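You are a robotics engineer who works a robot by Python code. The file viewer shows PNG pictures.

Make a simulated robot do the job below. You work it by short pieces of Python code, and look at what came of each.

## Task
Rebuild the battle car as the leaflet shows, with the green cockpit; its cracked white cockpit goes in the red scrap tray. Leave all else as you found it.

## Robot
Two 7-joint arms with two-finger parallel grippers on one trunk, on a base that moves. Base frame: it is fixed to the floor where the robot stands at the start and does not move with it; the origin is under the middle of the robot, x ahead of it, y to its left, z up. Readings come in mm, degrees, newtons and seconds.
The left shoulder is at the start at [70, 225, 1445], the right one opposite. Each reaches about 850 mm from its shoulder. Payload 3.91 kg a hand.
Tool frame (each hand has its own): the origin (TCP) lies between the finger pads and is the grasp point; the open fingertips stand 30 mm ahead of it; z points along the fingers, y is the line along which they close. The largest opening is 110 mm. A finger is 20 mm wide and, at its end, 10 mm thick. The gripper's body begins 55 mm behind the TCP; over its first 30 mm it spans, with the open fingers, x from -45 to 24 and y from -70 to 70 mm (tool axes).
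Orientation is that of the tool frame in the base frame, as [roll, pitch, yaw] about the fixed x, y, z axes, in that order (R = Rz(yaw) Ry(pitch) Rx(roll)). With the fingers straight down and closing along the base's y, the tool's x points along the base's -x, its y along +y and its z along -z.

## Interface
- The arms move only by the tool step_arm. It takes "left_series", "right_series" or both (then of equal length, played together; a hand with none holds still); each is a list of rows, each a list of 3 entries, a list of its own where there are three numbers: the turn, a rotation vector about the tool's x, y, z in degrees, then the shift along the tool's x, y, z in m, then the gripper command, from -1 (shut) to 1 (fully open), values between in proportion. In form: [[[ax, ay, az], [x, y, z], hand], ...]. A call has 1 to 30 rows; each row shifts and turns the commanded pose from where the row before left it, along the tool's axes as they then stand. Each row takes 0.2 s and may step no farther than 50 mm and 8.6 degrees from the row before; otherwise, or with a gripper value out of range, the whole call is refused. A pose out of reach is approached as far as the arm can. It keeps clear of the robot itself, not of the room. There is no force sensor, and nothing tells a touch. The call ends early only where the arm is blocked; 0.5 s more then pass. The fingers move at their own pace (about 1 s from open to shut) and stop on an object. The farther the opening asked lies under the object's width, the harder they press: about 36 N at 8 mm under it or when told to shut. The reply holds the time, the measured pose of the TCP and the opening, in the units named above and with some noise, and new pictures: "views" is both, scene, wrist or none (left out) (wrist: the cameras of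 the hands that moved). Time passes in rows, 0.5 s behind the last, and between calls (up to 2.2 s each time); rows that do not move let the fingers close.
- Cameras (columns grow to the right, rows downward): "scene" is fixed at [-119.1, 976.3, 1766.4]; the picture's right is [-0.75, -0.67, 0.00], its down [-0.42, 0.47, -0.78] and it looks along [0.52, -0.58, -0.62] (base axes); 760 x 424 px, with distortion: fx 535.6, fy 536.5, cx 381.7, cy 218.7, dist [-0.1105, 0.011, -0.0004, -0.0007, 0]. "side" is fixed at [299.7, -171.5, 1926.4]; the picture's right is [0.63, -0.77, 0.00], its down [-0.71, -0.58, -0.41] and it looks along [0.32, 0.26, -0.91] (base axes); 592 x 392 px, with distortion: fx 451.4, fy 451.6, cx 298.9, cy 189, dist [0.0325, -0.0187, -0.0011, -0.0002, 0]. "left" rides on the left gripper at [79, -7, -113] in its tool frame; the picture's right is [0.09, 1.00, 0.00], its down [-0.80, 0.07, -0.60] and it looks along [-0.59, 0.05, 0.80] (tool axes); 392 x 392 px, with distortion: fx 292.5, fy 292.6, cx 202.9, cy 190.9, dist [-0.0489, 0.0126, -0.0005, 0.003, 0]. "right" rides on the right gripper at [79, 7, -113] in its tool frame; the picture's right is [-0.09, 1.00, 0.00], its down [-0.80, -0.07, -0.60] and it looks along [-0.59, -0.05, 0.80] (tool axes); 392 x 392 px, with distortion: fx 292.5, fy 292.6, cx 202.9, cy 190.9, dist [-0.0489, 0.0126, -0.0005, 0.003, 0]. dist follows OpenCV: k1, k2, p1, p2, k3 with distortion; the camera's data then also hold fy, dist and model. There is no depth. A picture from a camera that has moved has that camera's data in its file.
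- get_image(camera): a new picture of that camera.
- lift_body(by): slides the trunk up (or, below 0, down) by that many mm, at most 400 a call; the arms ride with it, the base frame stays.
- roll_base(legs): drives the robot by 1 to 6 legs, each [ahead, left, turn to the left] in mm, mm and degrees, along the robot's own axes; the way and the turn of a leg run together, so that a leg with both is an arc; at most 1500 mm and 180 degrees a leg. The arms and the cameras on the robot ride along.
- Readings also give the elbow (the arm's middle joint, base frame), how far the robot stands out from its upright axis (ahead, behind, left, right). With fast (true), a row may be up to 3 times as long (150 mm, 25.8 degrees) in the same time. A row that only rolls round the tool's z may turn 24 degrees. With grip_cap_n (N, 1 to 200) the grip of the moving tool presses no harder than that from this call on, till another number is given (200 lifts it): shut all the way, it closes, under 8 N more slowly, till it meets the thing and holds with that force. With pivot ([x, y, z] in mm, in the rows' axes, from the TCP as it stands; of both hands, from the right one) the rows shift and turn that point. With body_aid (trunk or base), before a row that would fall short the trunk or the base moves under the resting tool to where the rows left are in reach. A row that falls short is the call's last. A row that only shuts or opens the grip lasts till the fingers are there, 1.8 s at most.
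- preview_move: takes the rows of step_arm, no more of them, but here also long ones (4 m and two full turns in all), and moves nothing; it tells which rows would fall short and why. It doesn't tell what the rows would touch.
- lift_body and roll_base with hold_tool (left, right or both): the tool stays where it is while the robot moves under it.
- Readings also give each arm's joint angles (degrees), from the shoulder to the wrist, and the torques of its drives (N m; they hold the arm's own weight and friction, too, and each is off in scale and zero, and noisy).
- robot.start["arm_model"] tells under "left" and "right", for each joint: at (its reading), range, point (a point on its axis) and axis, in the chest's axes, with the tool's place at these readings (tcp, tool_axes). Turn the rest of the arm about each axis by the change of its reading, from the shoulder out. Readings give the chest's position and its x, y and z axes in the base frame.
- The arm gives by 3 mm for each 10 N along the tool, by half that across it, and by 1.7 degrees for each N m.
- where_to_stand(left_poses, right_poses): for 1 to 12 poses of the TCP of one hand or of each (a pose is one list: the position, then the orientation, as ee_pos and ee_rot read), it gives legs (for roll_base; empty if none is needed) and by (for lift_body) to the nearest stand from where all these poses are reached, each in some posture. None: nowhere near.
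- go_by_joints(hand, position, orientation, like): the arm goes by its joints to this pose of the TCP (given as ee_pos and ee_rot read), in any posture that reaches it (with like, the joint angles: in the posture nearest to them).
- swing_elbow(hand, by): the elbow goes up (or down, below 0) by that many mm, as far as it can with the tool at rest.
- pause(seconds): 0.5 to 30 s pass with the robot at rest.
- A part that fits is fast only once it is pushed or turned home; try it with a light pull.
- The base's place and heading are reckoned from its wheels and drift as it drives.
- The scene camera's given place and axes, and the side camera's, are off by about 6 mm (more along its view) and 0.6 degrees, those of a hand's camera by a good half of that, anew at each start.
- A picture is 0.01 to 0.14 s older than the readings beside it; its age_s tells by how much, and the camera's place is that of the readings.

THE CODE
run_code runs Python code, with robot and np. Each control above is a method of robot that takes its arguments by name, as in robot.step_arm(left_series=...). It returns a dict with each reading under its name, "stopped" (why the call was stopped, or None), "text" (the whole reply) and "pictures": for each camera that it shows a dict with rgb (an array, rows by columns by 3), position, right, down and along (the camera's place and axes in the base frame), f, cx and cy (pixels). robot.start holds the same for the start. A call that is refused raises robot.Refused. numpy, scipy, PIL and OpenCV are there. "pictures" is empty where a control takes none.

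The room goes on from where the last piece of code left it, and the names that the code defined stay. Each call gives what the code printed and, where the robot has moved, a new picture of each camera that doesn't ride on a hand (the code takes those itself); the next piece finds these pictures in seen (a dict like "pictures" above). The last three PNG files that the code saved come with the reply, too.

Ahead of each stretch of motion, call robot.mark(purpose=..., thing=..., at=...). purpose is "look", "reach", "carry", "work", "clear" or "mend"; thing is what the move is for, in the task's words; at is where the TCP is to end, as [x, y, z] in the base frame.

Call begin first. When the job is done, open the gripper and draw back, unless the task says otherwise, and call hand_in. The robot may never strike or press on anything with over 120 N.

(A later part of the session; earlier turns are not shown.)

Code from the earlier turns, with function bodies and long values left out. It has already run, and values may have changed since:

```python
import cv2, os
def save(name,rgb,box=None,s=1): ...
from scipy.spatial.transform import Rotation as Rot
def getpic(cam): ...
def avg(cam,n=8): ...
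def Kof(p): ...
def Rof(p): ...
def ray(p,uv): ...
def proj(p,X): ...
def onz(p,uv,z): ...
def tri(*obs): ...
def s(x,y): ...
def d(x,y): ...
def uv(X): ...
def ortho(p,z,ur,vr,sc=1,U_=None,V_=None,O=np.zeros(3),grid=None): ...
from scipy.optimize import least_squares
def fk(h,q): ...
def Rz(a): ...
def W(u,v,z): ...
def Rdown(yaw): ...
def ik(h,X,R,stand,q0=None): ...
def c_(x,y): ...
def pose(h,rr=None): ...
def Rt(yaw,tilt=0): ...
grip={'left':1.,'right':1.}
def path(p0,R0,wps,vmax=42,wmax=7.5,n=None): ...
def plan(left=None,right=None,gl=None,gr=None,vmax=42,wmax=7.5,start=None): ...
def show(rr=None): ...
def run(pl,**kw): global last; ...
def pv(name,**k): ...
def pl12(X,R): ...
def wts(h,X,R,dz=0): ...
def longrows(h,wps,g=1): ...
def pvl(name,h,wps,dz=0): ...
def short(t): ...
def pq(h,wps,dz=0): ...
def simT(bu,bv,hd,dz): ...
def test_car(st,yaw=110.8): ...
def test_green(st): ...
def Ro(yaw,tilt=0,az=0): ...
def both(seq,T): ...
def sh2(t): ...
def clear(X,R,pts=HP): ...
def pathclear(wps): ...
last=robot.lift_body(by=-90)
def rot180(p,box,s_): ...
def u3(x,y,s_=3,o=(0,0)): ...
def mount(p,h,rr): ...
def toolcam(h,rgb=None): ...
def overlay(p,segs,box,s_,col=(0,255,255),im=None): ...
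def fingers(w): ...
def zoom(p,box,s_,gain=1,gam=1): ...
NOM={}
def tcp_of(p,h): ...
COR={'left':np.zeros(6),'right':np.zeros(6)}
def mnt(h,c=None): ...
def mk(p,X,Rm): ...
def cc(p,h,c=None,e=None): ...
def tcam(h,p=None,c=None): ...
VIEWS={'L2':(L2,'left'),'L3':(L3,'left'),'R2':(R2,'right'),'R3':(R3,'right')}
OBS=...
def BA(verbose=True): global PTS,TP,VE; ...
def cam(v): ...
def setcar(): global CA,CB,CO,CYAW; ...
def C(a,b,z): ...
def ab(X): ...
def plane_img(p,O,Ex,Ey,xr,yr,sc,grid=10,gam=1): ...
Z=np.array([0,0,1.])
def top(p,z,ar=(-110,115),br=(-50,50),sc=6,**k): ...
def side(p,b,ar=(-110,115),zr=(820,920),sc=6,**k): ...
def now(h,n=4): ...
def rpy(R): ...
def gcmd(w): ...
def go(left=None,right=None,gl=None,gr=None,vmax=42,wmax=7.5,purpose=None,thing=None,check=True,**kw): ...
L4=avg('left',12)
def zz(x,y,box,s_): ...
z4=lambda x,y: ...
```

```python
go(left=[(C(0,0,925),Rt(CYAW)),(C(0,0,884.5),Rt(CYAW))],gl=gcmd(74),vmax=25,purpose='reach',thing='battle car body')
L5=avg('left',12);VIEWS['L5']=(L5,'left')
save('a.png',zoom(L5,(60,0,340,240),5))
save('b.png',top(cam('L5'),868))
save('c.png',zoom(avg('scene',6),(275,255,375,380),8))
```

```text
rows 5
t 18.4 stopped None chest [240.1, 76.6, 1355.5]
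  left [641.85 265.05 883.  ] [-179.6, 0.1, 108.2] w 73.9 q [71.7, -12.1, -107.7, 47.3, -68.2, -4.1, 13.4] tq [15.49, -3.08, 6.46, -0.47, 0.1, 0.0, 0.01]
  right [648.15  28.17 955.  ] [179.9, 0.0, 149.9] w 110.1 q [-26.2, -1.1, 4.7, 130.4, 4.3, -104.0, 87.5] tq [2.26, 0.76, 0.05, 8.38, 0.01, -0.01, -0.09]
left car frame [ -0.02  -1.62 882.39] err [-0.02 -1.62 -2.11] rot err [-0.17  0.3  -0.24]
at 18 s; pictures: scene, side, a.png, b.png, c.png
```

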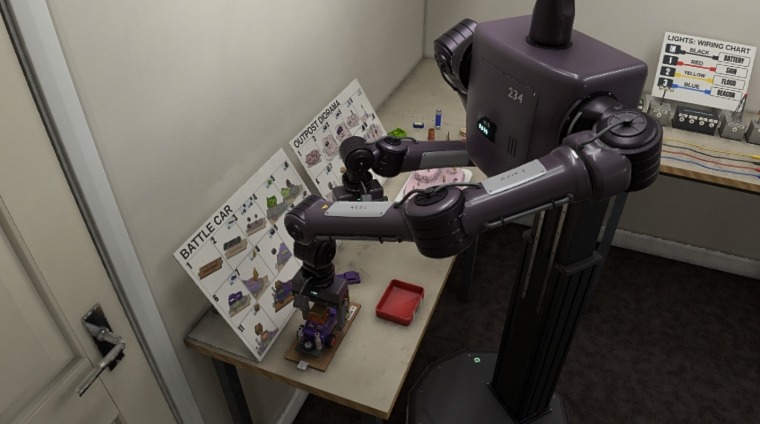

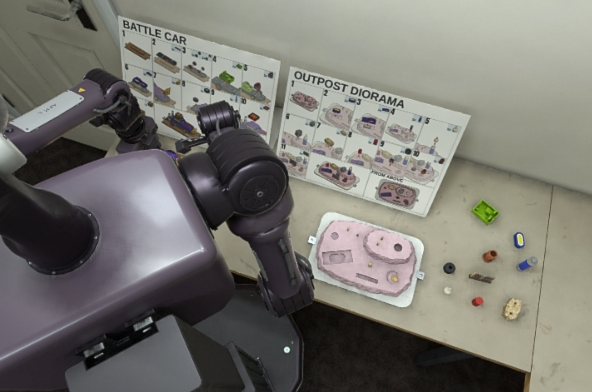

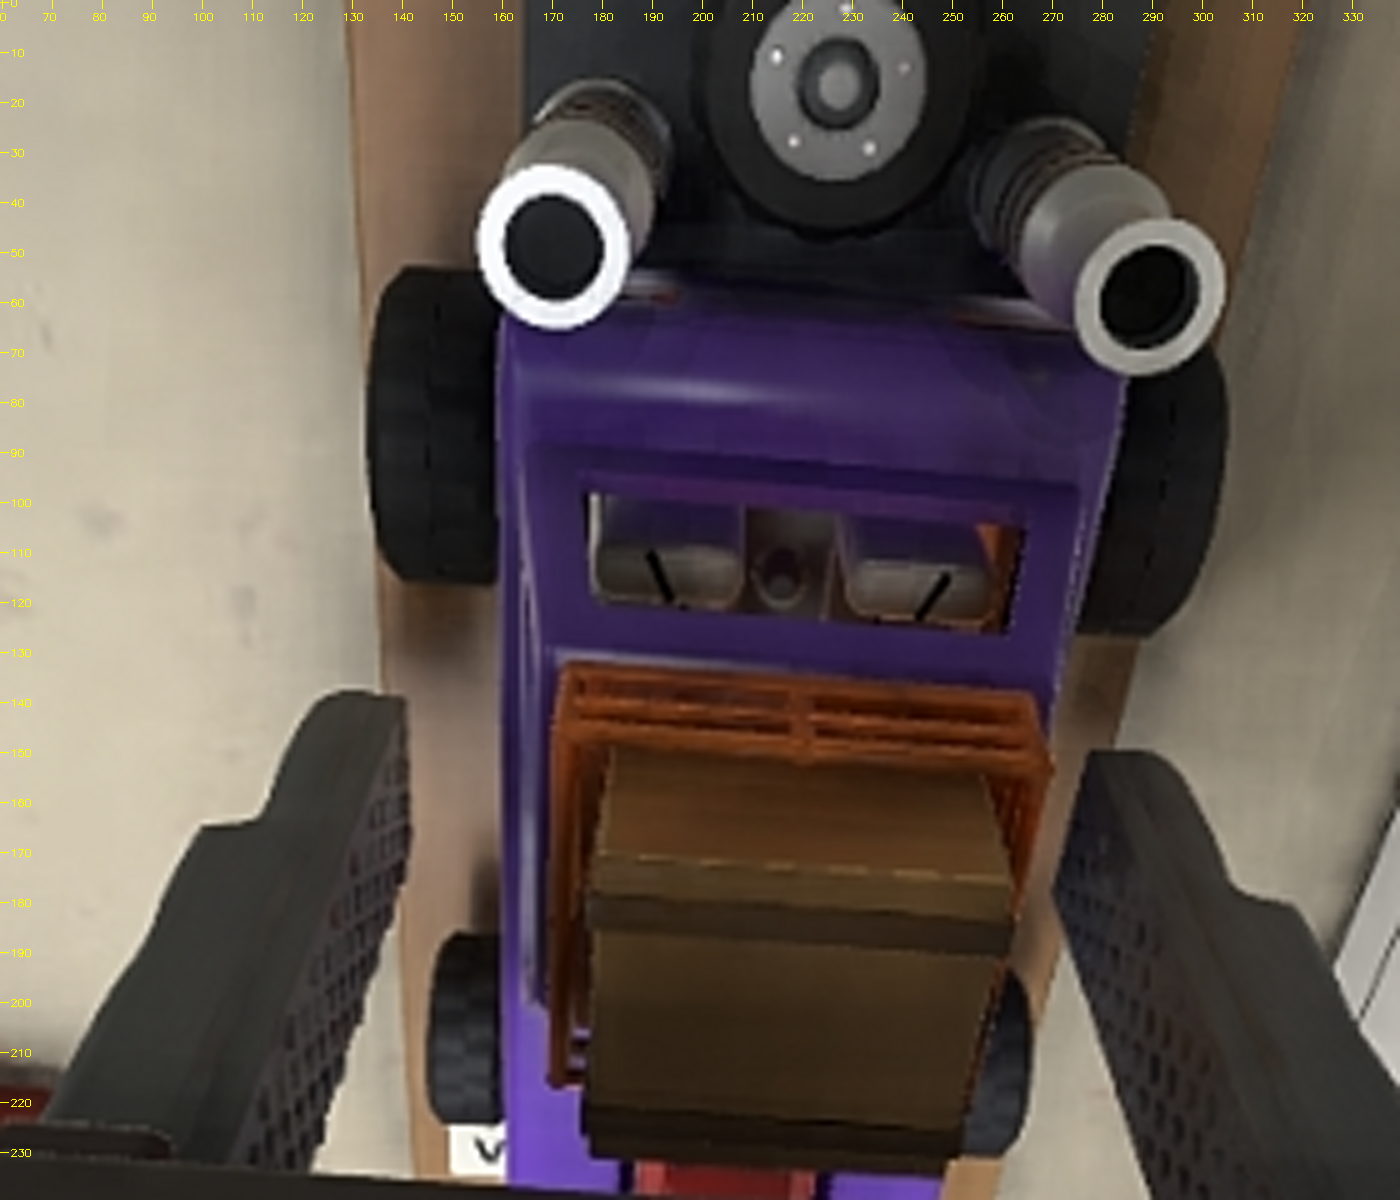

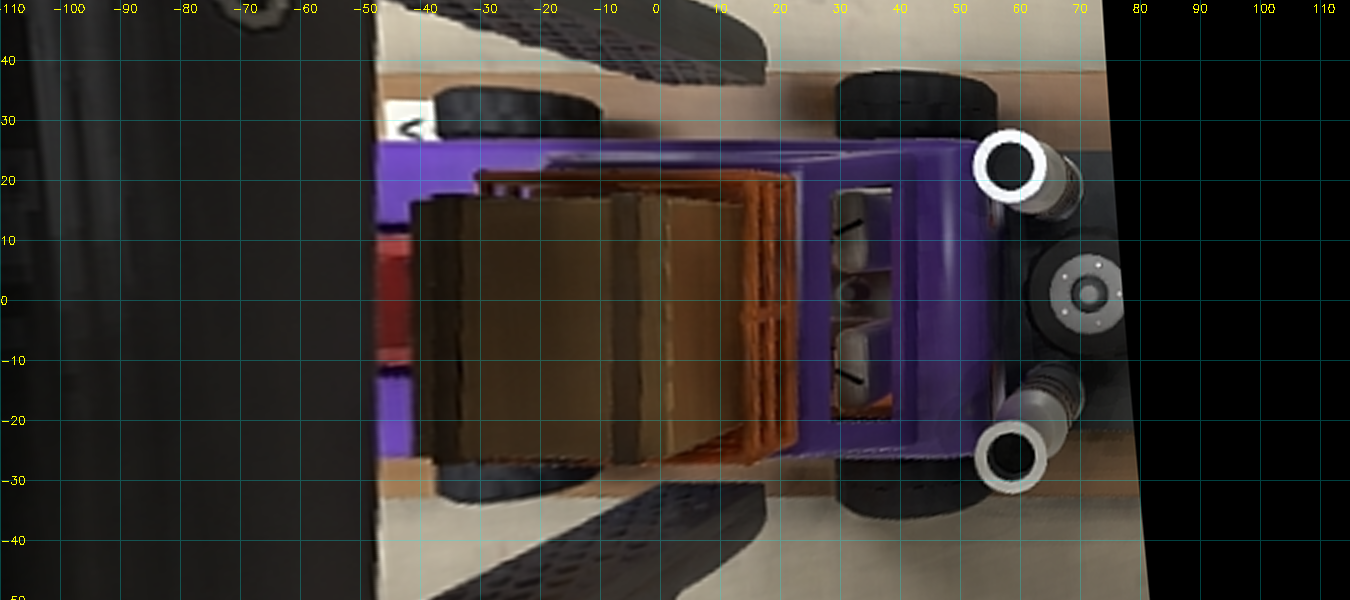

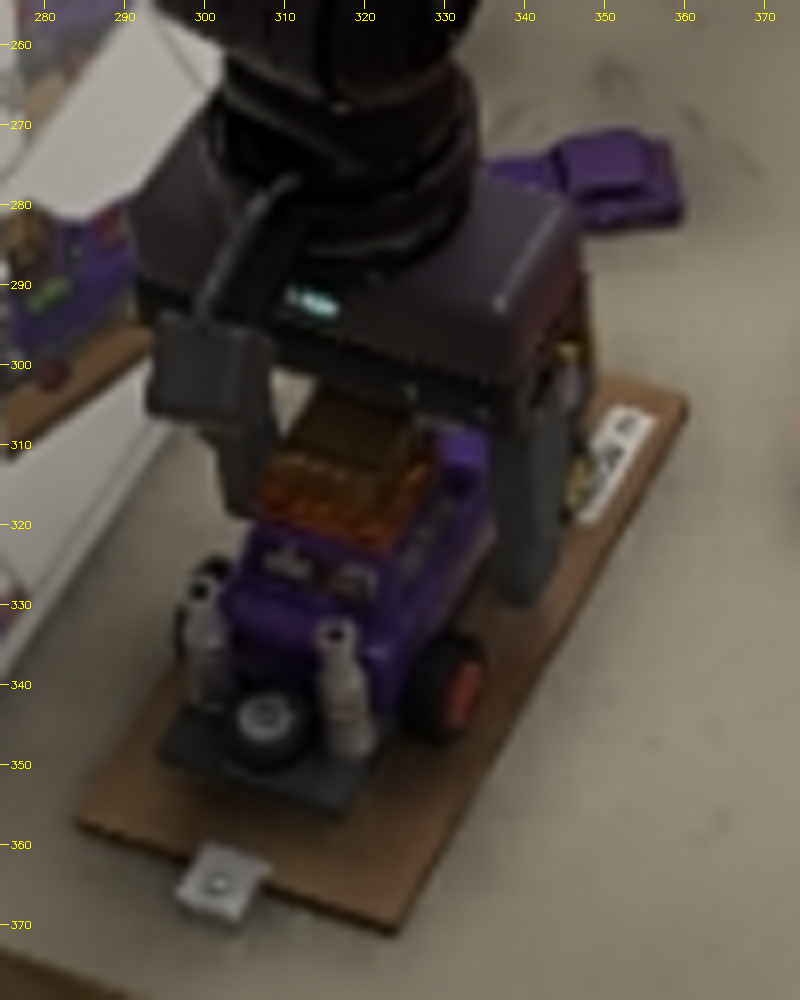

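```python
for h in ('left','right'):
    ps=[getpic(h) for i in range(10)]
    print(h,np.std([p['position'] for p in ps],0),np.std([p['along'] for p in ps],0)*57.3,ps[0]['position'],ps[0]['along'])
    print(mount(ps[0],h,last)[0],np.degrees(Rot.from_matrix(mount(ps[0],h,last)[1].T@NOM[h][1]).as_rotvec()))
print(robot.get_image(camera='left')['text'])
print(NOM)
```

```text
left [0. 0. 0.] [0. 0. 0.] [475.2 547.3 996.1] [ 0.23 -0.55 -0.8 ]
[  77.41   -7.59 -113.19] [-0.06  0.03 -0.15]
right [0. 0. 0.] [0. 0. 0.] [ 530.7  302.2 1067.9] [ 0.49 -0.34 -0.8 ]
[  79.33    7.04 -112.89] [-0.07  0.13 -0.08]
taken
{'left': (array([  78.81,   -7.96, -113.75]), array([[ 0.09,  1.  ,  0.  ],
       [-0.8 ,  0.07, -0.59],
       [-0.59,  0.05,  0.8 ]])), 'right': (array([  78.99,    6.2 , -112.12]), array([[-0.09,  1.  ,  0.  ],
       [-0.8 , -0.07, -0.6 ],
       [-0.59, -0.05,  0.8 ]]))}
at 18 s; pictures: none, as the robot has not moved
```

```python
tl=[]
for h,sm in (('left',[(robot.start['pictures']['left'],robot.start),(L5,last)]),('right',[(robot.start['pictures']['right'],robot.start),(getpic('right'),last)])):
    for p,rr in sm: tl.append(np.degrees(np.arccos(mount(p,h,rr)[1][2,2])))
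print(tl);tt=np.radians(np.mean(tl))
for h,sg in (('left',-1),('right',1)):
    Rm=np.array([[0,1,0],[-np.cos(tt),0,-np.sin(tt)],[-np.sin(tt),0,np.cos(tt)]])@Rz(5*sg).T
    NOM[h]=(np.array([79,6.9*sg,-113.]),Rm)
print(NOM)
OBS['exhN']['L5']=z4(554,246);OBS['exhF']['L5']=z4(1150,296);OBS['crateFF']['L5']=z4(944,1177)
OBS['spare']={'L5':z4(838,83),'L4':z4(763,16),'R2':u3(886,508)}
OBS['rwinN']={'L5':z4(586,491),'L4':z4(594,293)};OBS['rwinF']={'L5':z4(1024,526),'L4':z4(894,317)}
BA();setcar();print(CYAW,uv(CO))
for n in ('exhN','exhF','pegN','pegF','spare','rwinN','rwinF','holeRN','holeRF','boardFN','boardFF'): print(n,ab(PTS[n]))
X,R=now('left',1);print(ab(X),rpy(R),ab(np.array(last['left_ee_pos'])))
save('b.png',top(cam('L5'),868,ar=(-50,80),br=(-45,45),sc=10))
```

```text
[np.float64(36.49863713609251), np.float64(36.46948404222406), np.float64(36.634872784478375), np.float64(36.501107530658)]
{'left': (array([  79. ,   -6.9, -113. ]), array([[ 0.09,  1.  ,  0.  ],
       [-0.8 ,  0.07, -0.6 ],
       [-0.59,  0.05,  0.8 ]])), 'right': (array([  79. ,    6.9, -113. ]), array([[-0.09,  1.  ,  0.  ],
       [-0.8 , -0.07, -0.6 ],
       [-0.59, -0.05,  0.8 ]]))}
COR {'left': array([ 2.22, -2.29, -0.26,  0.26,  0.63,  0.14]), 'right': array([-4.13, -0.06,  2.68, -0.2 ,  0.34,  0.14])} sd [0.43 0.34 0.59 0.09 0.15 0.1  0.45 0.28 0.61 0.09 0.15 0.1 ] tp [  9.47  29.89  24.7  -65.05  23.86  43.48  25.63   6.13 -87.62]
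left [ 0.06 -0.02  0.31  0.14 -0.25 -0.01 -0.05  0.17] [-0.04 -0.25  0.14 -0.34  0.32  0.24 -0.5   0.2  -0.01  0.25]
right [ 0.23 -0.08  0.29  0.11  0.13  0.48 -1.17  0.21] [-0.05  0.22  0.03  0.14 -0.15  0.05  0.25 -0.24 -0.01 -0.22]
L2 [-0.06 -0.09 -0.22 -0.05  0.03  0.03] bad: {'ramtip': [-0.2, 1.1], 'holeRN': [0.2, -1.3]}
L3 [ 0.34 -0.2  -0.13 -0.02 -0.03  0.02] bad: {'lf_brd2': [0.7, 0.7]}
R2 [-0.27 -0.6  -0.02 -0.04  0.03 -0.  ] bad: {'lf_spare': [0.0, -1.1]}
R3 [-0.12  0.15  0.07  0.04  0.01  0.01] bad: {'lf_div': [1.1, 0.2]}
L4 [-0.11  0.12 -0.3   0.    0.03 -0.05] bad: {'crateFF': [-0.1, -0.9], 'holeRN': [1.2, 0.6]}
L5 [ 0.24  0.63  0.8  -0.01 -0.    0.01] bad: {}
exhN [625.78 327.52 893.56]
exhF [665.37 326.2  893.28]
tabR [647.56 369.41 828.62]
tabF [639.23 156.54 829.95]
crateFF [657.36 264.45 913.79]
pegF [655.55 187.88 859.9 ]
pegN [625.88 188.85 860.2 ]
lf_tab [749.3  128.11 864.08]
lf_spare [749.41 106.42 863.69]
lf_brd1 [734.7  124.22 837.08]
lf_brd2 [763.98 123.35 890.55]
lf_exh1 [742.65 101.58 853.03]
lf_div [731.85 139.98 831.36]
lf_tab2 [741.39 170.03 845.51]
lf_BL [736.58 387.66 823.81]
wreck1 [696.2  103.28 830.22]
wreck2 [683.   129.03 824.77]
boardFN [592.51 166.19 828.13]
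boardFF [686.74 162.87 826.71]
ramtip [640.01 168.98 867.12]
holeRN [629.98 236.39 871.73]
holeFN [628.   208.3  871.58]
holeRF [655.69 236.29 871.4 ]
spare [645.82 334.74 858.98]
rwinN [626.05 304.6  873.28]
rwinF [663.9  303.13 873.13]
108.55760368465414 [643.4  262.97   0.  ]
exhN [ 63.8  -20.13 893.56]
exhF [ 64.04  19.49 893.28]
pegN [-74.76 -14.61 860.2 ]
pegF [-74.56  15.08 859.9 ]
spare [ 71.81  -0.38 858.98]
rwinN [ 40.92 -18.96 873.28]
rwinF [ 40.93  18.92 873.13]
holeRN [-27.09 -12.37 871.73]
holeRF [-26.19  13.33 871.4 ]
boardFN [-98.7  -47.06 828.13]
boardFF [-98.33  47.23 826.71]
[  0.55  -2.19 883.11] [-179.65    0.04  108.23] [  2.01  -1.62 883.  ]
at 18 s; pictures: b.png
```

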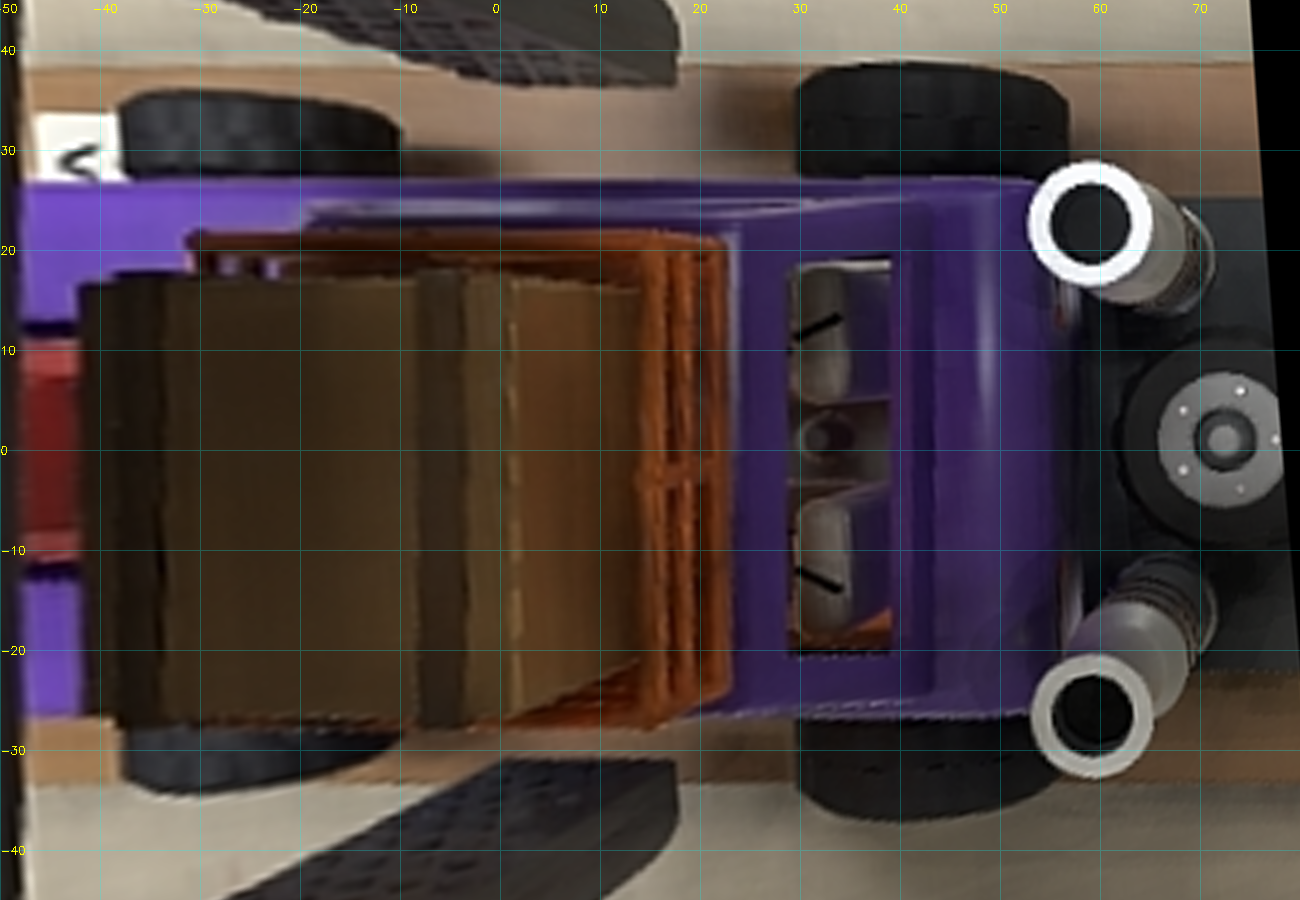

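```python
def nudge(h,d=(0,0,0),rot=(0,0,0),g=None,n=1,hold=0,frame='car',**kw):
    X,R=now(h,1);d=np.array(d,float)
    dw=d[0]*CA+d[1]*CB+d[2]*Z if frame=='car' else d
    rw=rot[0]*CA+rot[1]*CB+rot[2]*Z if frame=='car' else np.array(rot,float)
    g=grip[h] if g is None else g
    rows=[[(R.T@rw/n).tolist(),(R.T@dw/1000/n).tolist(),float(g)]]*n+[[[0,0,0],[0,0,0],float(g)]]*hold
    run({h+'_series':rows},**kw);X,R=now(h,1);print(h,'car frame',ab(X),rpy(R));return X,R
robot.mark(purpose='reach',thing='battle car body',at=C(0.5,0,884.5).tolist())
nudge('left',(0,1.8,1.2),(0,0,.3),g=gcmd(60),n=2)
L6=avg('left',10)
save('a.png',zoom(L6,(100,0,320,240),5))
```

```text
t 19.0 stopped None chest [240.1, 76.6, 1355.5]
  left [644.33 264.53 884.6 ] [-179.7, 0.0, 108.7] w 59.9 q [71.7, -12.4, -107.6, 46.9, -68.2, -4.1, 13.7] tq [15.91, -2.86, 6.67, -0.34, -0.07, 0.08, 0.0]
  right [648.24  28.14 955.  ] [179.9, 0.0, 149.9] w 110.1 q [-26.1, -1.1, 4.7, 130.4, 4.3, -104.0, 87.5] tq [2.22, 0.36, 0.2, 8.27, -0.02, 0.02, -0.07]
left car frame [  2.37   1.21 885.25] [-179.81   -0.1   108.88]
at 19 s; pictures: scene, side, a.png
```

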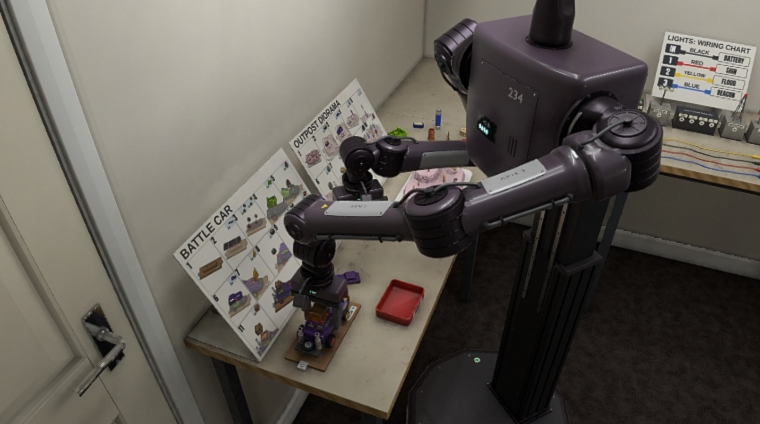

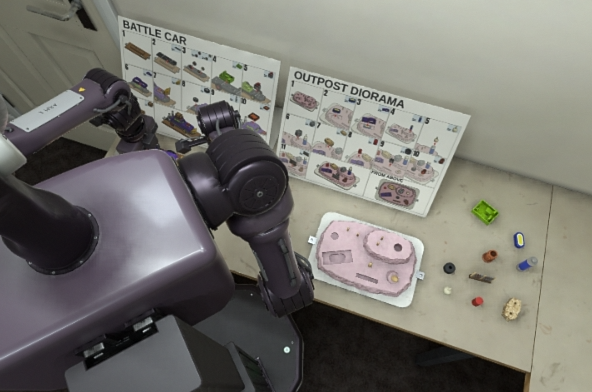

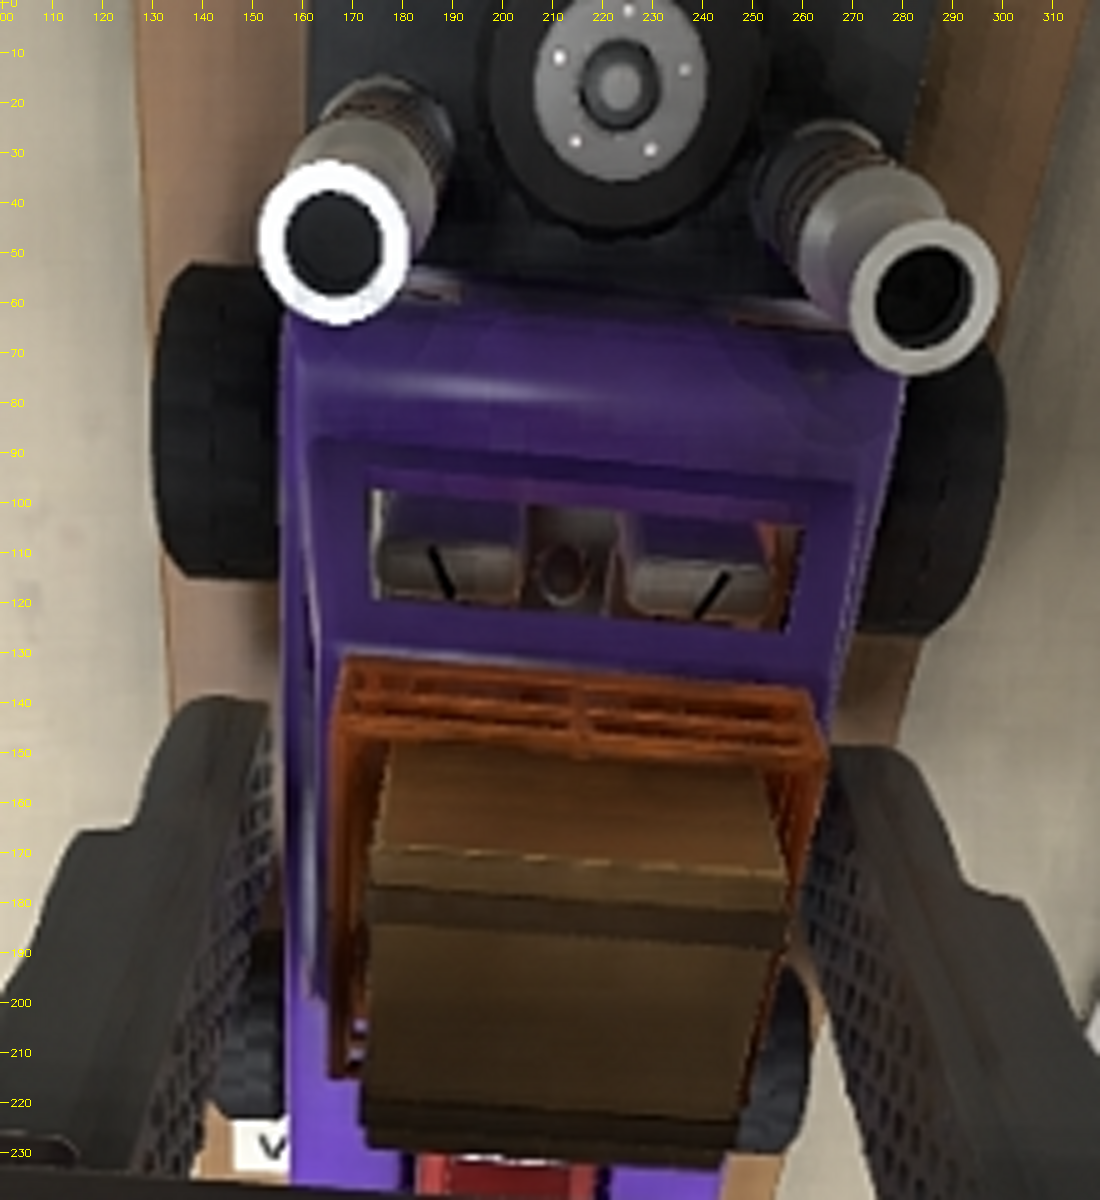

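```python
robot.mark(purpose='work',thing='battle car body',at=C(0.5,0,884.5).tolist())
nudge('left',g=-1)
L7=avg('left',16);rd7=last;S7=avg('scene',8)
save('a.png',zoom(L7,(100,0,320,240),5))
```

```text
t 20.3 stopped None chest [238.9, 77.0, 1354.7]
  left [644.41 264.18 885.  ] [-179.5, 0.0, 108.8] w 53.2 q [71.7, -12.7, -107.7, 46.3, -68.4, -3.9, 13.5] tq [15.43, -2.21, 6.13, -0.49, 0.24, -0.16, -0.01]
  right [647.98  28.02 955.  ] [179.9, 0.0, 149.9] w 110.1 q [-26.1, -1.1, 4.7, 130.3, 4.3, -104.0, 87.5] tq [2.6, 0.72, 0.32, 8.1, -0.02, -0.03, -0.06]
left car frame [  0.46   1.22 885.37] [-179.52    0.02  108.87]
at 20 s; pictures: scene, side, a.png
```

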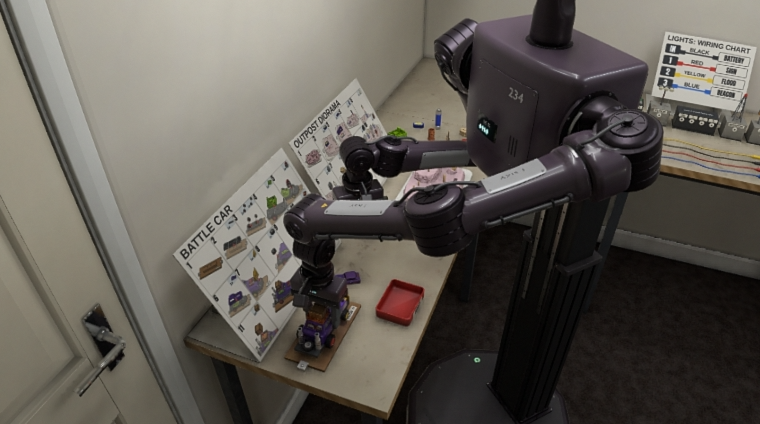

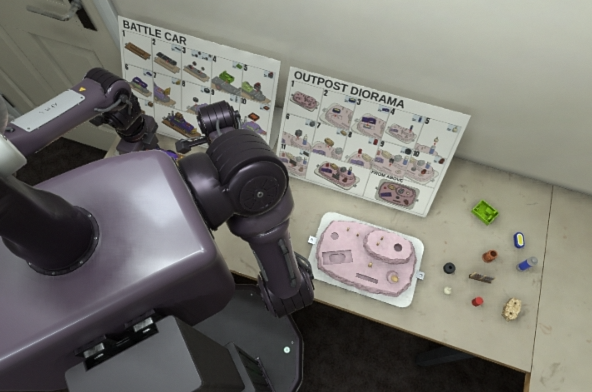

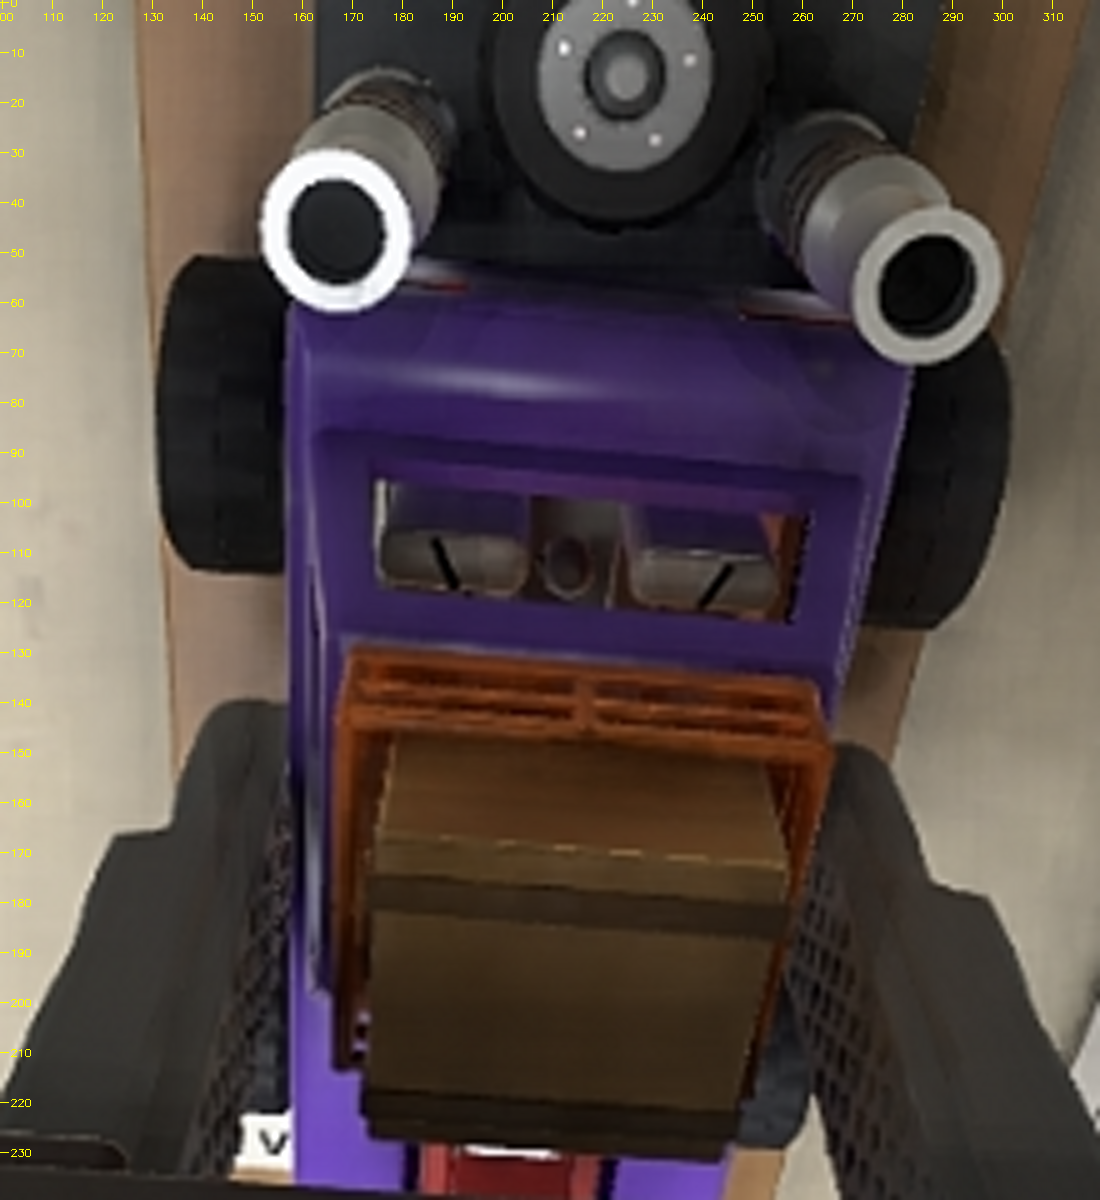

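```python
robot.mark(purpose='work',thing='battle car body',at=C(0.5,0,895).tolist())
nudge('left',(0,0,10),n=5)
L8=avg('left',12);rd8=last
save('a.png',zoom(L8,(100,0,320,240),5))
save('b.png',np.hstack([zoom(S7,(275,280,365,380),8,1,.7),zoom(avg('scene',8),(275,280,365,380),8,1,.7)]))
```

```text
t 21.6 stopped None chest [240.2, 76.8, 1354.6]
  left [645.34 265.22 894.  ] [-179.7, -0.1, 108.8] w 53.2 q [72.7, -11.6, -106.7, 48.9, -69.3, -4.5, 14.6] tq [16.87, -2.02, 7.4, -0.13, -0.07, 0.0, 0.0]
  right [648.37  28.2  955.  ] [179.9, 0.0, 149.9] w 110.1 q [-26.2, -1.1, 4.7, 130.4, 4.3, -104.0, 87.5] tq [1.85, 0.6, 0.3, 8.58, 0.0, 0.01, -0.07]
left car frame [  1.05   0.6  893.87] [-179.72   -0.07  108.8 ]
at 22 s; pictures: scene, side, a.png, b.png
```

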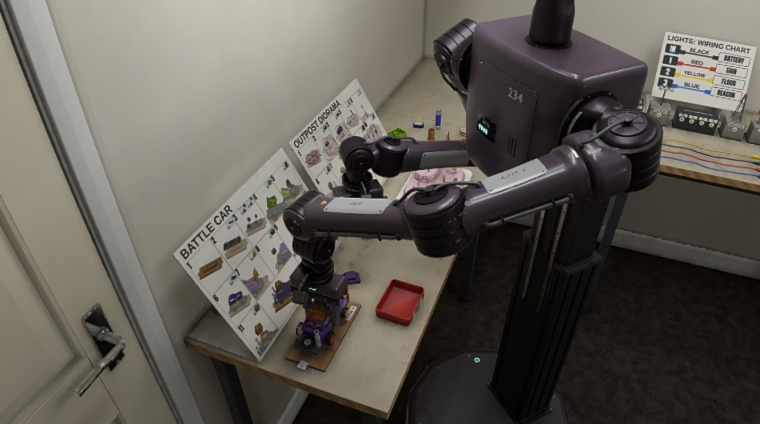

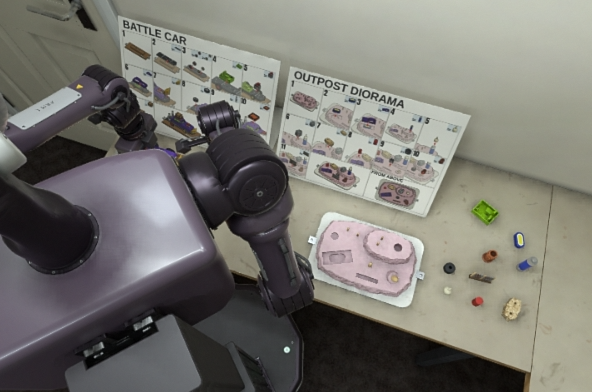

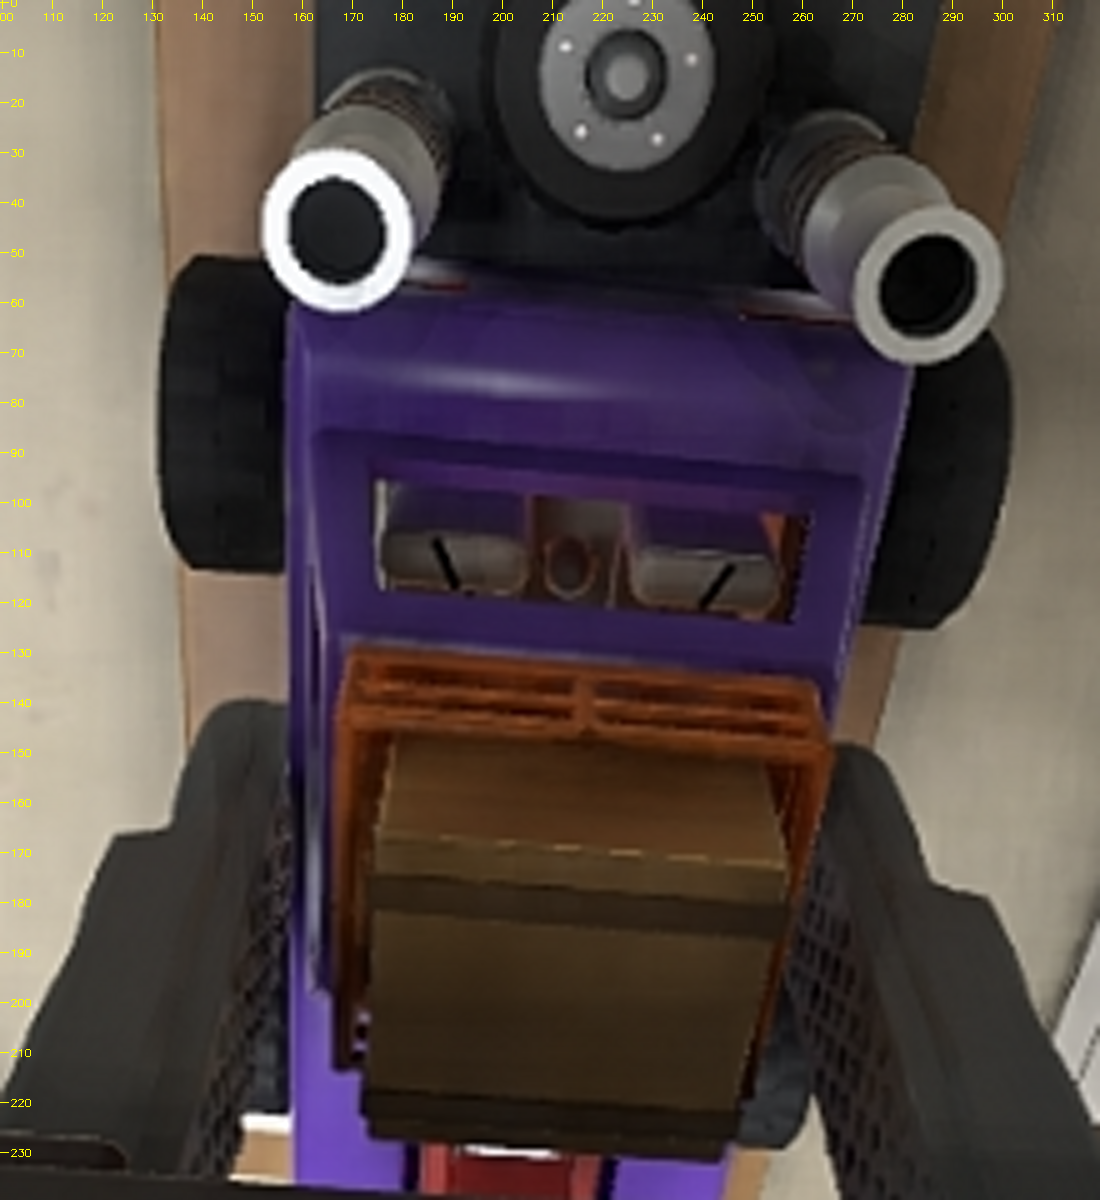

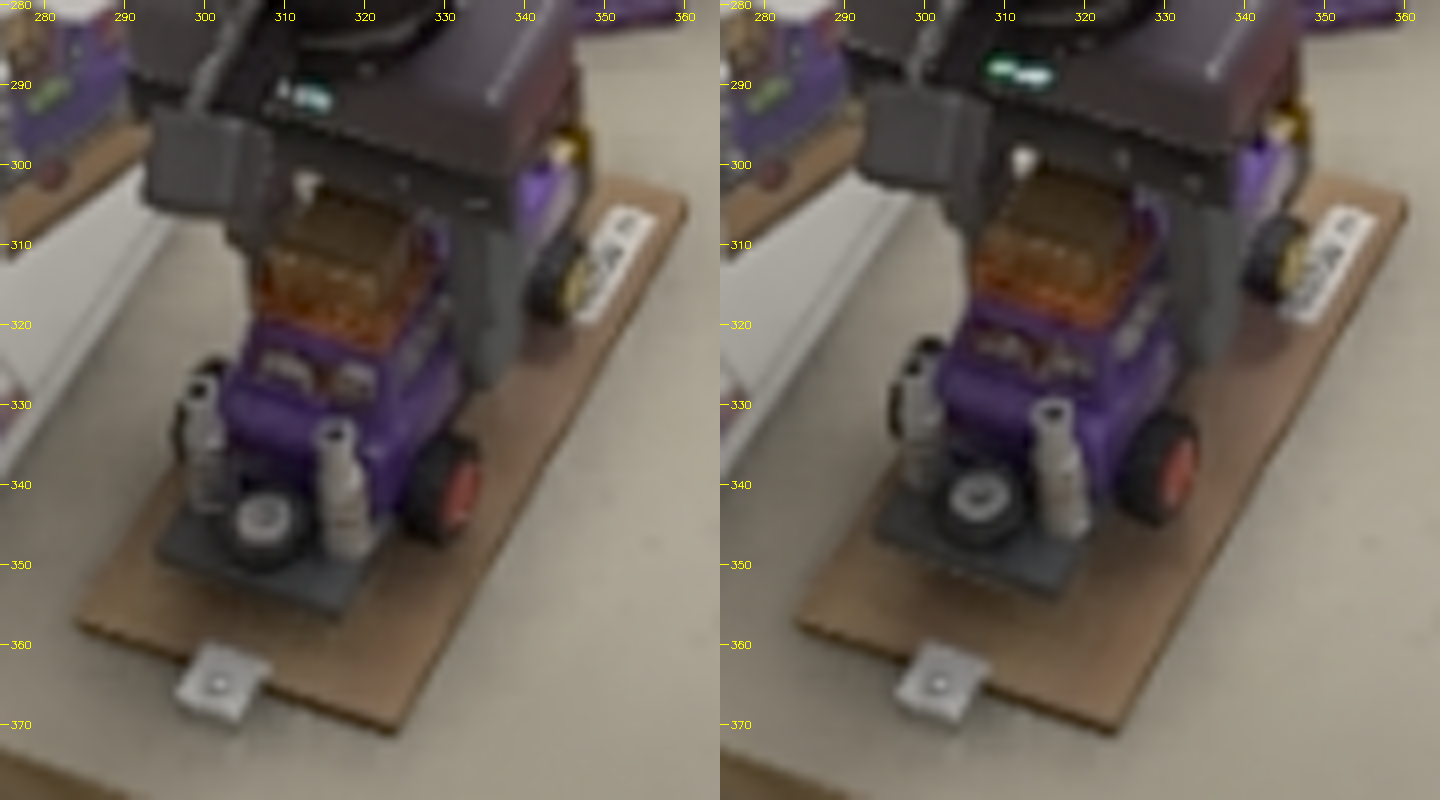

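```python
from scipy.ndimage import map_coordinates, gaussian_filter
def feat(p,s1=.8,s2=3.):
    g=np.log(p['rgb'].astype(np.float32)+12)
    return np.stack([gaussian_filter(g[...,k],s1)-gaussian_filter(g[...,k],s2) for k in range(3)],-1)
def fproj(p,X):
    Xc=(X-p['position'])@Rof(p).T
    x=Xc[:,0]/Xc[:,2];y=Xc[:,1]/Xc[:,2];r2=x*x+y*y;k1,k2,p1,p2,k3=p['dist'];f=1+k1*r2+k2*r2*r2
    return np.stack([(x*f+2*p1*x*y+p2*(r2+2*x*x))*p['f']+p['cx'],(y*f+p1*(r2+2*y*y)+2*p2*x*y)*p['fy']+p['cy']],1)
def rays(p,px):
    x=cv2.undistortPoints(px.reshape(-1,1,2).astype(float),Kof(p),np.array(p['dist'],float)).reshape(-1,2)
    return np.c_[x,np.ones(len(x))]@Rof(p)
def region(p,poly,z):
    m=np.zeros(p['rgb'].shape[:2],np.uint8);cv2.fillPoly(m,[np.round(np.array(poly)).astype(np.int32)],1)
    yy,xx=np.nonzero(m);px=np.c_[xx,yy].astype(float);d_=rays(p,px)
    if isinstance(z,tuple): n_,c0=z;t_=((c0-p['position'])@n_)/(d_@n_)
    else: t_=(z-p['position'][2])/d_[:,2]
    return px,p['position']+d_*t_[:,None]
def samp(F,px): return np.stack([map_coordinates(F[...,k],[px[:,1],px[:,0]],order=1,mode='nearest') for k in range(3)],-1)
def align(ref,regs,p,h,sp=.8,sr=.15,e0=None,verbose=True):
    """ref: calibrated camera dict; p: raw picture of hand h. Returns TCP pose corrected by vision."""
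    pr=[region(ref,a,b) for a,b in regs];px=np.vstack([a for a,b in pr]);X=np.vstack([b for a,b in pr])
    e=np.zeros(6) if e0 is None else e0
    for s1,s2 in ((2,6),(.8,3)):
        F0=samp(feat(ref,s1,s2),px);F1=feat(p,s1,s2);keep=np.abs(F0).max(1)>.012;F0k=F0[keep];Xk=X[keep]
        def f(e):
            return np.r_[(samp(F1,fproj(cc(p,h,None,e),Xk))-F0k).ravel()/.03/4,e[:3]/sp,e[3:]/sr]
        so=least_squares(f,e,loss='soft_l1',f_scale=.3,diff_step=None,x_scale=[1,1,1,.2,.2,.2],jac=lambda e:np.stack([(f(e+dd)-f(e-dd))/(2*dd.sum()) for dd in np.diag([.1,.1,.1,.03,.03,.03])],1),max_nfev=25);e=so.x
    F1k=samp(F1,fproj(cc(p,h,None,e),Xk));ncc=np.corrcoef(F0k.ravel(),F1k.ravel())[0,1]
    Xt,Rt_=tcp_of(p,h);Xt=Xt+e[:3];Rt_=Rot.from_rotvec(e[3:],degrees=True).as_matrix()@Rt_
    if verbose: print('align: e',e,'ncc %.3f'%ncc,'n',keep.sum(),'sd',np.sqrt(np.diag(np.linalg.inv(so.jac.T@so.jac))),'TCP',ab(Xt),rpy(Rt_))
    return Xt,Rt_,e
def sshift(a,b,box):
    A=feat(a,.6,3).mean(-1);B=feat(b,.6,3).mean(-1)
    yy,xx=np.mgrid[box[1]:box[3],box[0]:box[2]]
    best=min(((np.square(B[yy+j,xx+i]-A[yy,xx]).sum(),i,j) for i in range(-5,6) for j in range(-6,7)))
    so=least_squares(lambda d_:(map_coordinates(B,[yy+d_[1],xx+d_[0]],order=3)-A[yy,xx]).ravel(),np.array(best[1:],float)+.01,diff_step=1e-2);return so.x
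S8=avg('scene',10)
print('scene shift of rear deck',sshift(S7,S8,(297,338,321,352)),'per mm',proj(S7,W(630,370,861))-proj(S7,W(630,370,860)))
save('a.png',zoom(L7,(0,0,392,250),3));save('b.png',zoom(L8,(0,0,392,250),3))
```

```text
scene shift of rear deck [-0.34 -2.83] per mm [[-0.05 -0.3 ]]
at 22 s; pictures: a.png, b.png
```

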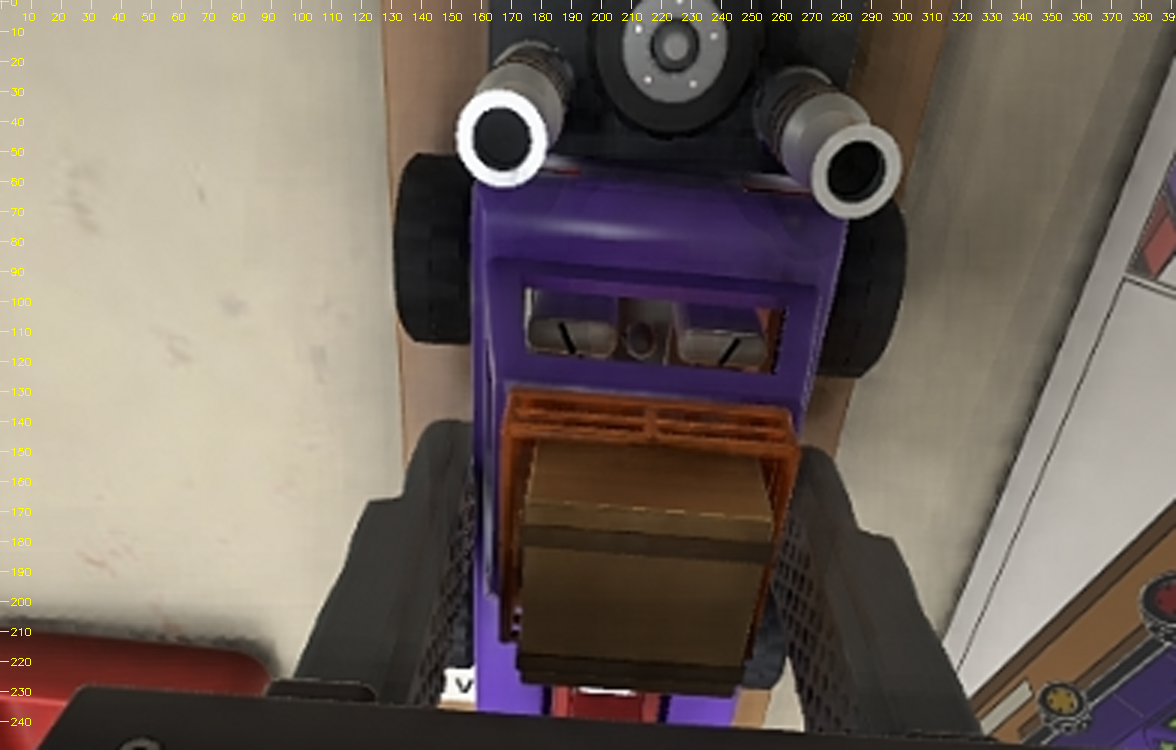

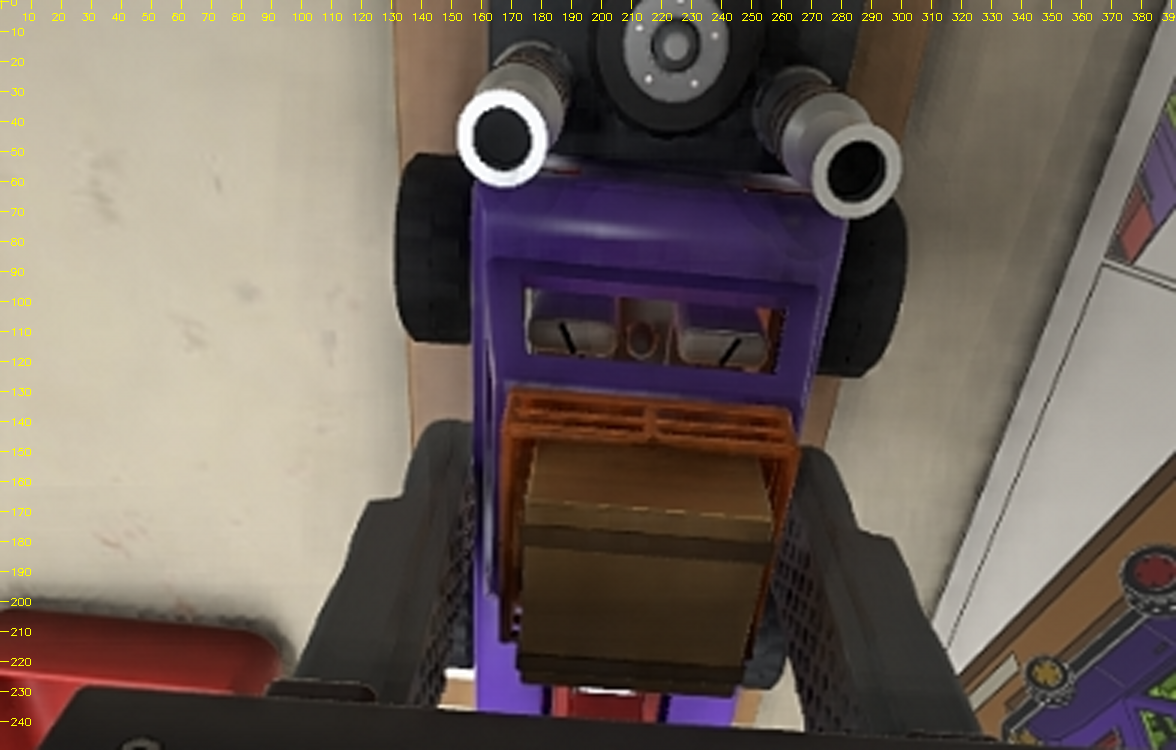

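```python
LP=np.array([PTS[n] for n in PTS if n.startswith('lf_')]);lc=LP.mean(0);ln=np.linalg.svd(LP-lc)[2][2];ln*=np.sign(ln[2]);print(uv(ln),(LP-lc)@ln)
z7=lambda x,y:zz(x,y,(100,0),5)
for n,q in dict(exhN=(337,230),exhF=(927,286),spare=(626,75),rwinN=(375,479),rwinF=(810,514),crateFF=(722,1163)).items(): OBS[n]['L7']=z7(*q)
VIEWS['L7']=(L7,'left')
import inspect
BA(False);setcar();print(COR,VE['L7'],CYAW,uv(CO))
LP=np.array([PTS[n] for n in PTS if n.startswith('lf_')]);lc=LP.mean(0);ln=np.linalg.svd(LP-lc)[2][2];ln*=np.sign(ln[2])
REG7=[([(8,30),(115,30),(120,135),(100,195),(8,195)],821.5),([(122,3),(133,3),(133,45),(122,45)],827.5),([(308,3),(322,3),(314,42),(303,42)],827.5),
([(388,40),(388,235),(336,235),(324,212)],(ln,lc))]
ref7=cam('L7')
X7,R7_,_=align(ref7,REG7,L7,'left',e0=VE['L7'].copy())
X8,R8_,_=align(ref7,REG7,L8,'left')
X6,R6_,_=align(ref7,REG7,L6,'left')
X5,R5_,_=align(ref7,REG7,L5,'left')
```

```text
[-0.88  0.03  0.48] [ 0.39 -0.56  0.04  0.15  0.08  0.26 -0.37  0.01]
{'left': array([ 2.31, -2.33, -0.16,  0.24,  0.6 ,  0.15]), 'right': array([-4.06, -0.  ,  2.79, -0.19,  0.3 ,  0.16])} [-0.91 -0.11  0.01 -0.01  0.   -0.01] 108.53273207215693 [643.63 262.98   0.  ]
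align: e [-0.91 -0.11  0.01 -0.01  0.   -0.01] ncc 1.000 n 6018 sd [0.08 0.11 0.11 0.06 0.06 0.04] TCP [  0.64   0.1  885.38] [-179.51    0.03  108.86]
align: e [-0.17 -0.69  0.35  0.01  0.05  0.09] ncc 0.980 n 6018 sd [0.09 0.11 0.1  0.05 0.06 0.03] TCP [  0.44  -0.01 894.22] [-179.67   -0.1   108.89]
align: e [-0.6  -1.36 -0.1  -0.26  0.1  -0.15] ncc 0.987 n 6018 sd [0.09 0.1  0.1  0.05 0.06 0.03] TCP [  1.26  -0.02 885.15] [-179.63    0.12  108.73]
align: e [ 0.34  0.73  1.18 -0.26  0.16  0.01] ncc 0.854 n 6018 sd [0.09 0.11 0.11 0.06 0.07 0.04] TCP [  1.13  -1.87 884.29] [-179.41    0.24  108.24]
at 22 s; pictures: none, as the robot has not moved
```

```python
def lmeas(n=6):
    p=avg('left',n);X,R,e=align(ref7,REG7,p,'left',verbose=False)
    print('   vs seated: d',ab(X)-ab(X7),'rot(a,b,z)',np.array([CA,CB,Z])@Rot.from_matrix(R@R7_.T).as_rotvec(degrees=True),'tq',last['left_joint torques']);return p,X,R
def quiet(f,*a,**k):
    import io,contextlib
    with contextlib.redirect_stdout(io.StringIO()): o=f(*a,**k)
    if last['stopped']: print('STOPPED',last['stopped'])
    return o
robot.mark(purpose='mend',thing='battle car chassis back on its board',at=C(0.6,0,885.4).tolist())
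quiet(nudge,'left',(0,0,-10),n=4);L9,X9,_=lmeas()
if X9[2]-X7[2]<4:
    quiet(nudge,'left',(0,0,-6),n=3);L10,X10,_=lmeas()
    S10=avg('scene',10);print(sshift(S7,S10,(297,338,321,352)))
    save('a.png',zoom(L10,(0,0,392,250),3))
```

```text
vs seated: d [-0.14  0.01  0.01] rot(a,b,z) [0.   0.07 0.02] tq [15.01, -2.77, 6.93, -0.41, 0.57, 0.01, -0.03]
   vs seated: d [-0.04  0.05  0.05] rot(a,b,z) [ 0.02 -0.01 -0.02] tq [10.43, 0.24, 3.33, -1.78, 0.98, -0.44, -0.1]
[-0.03 -0.02]
at 24 s; pictures: scene, side, a.png
```

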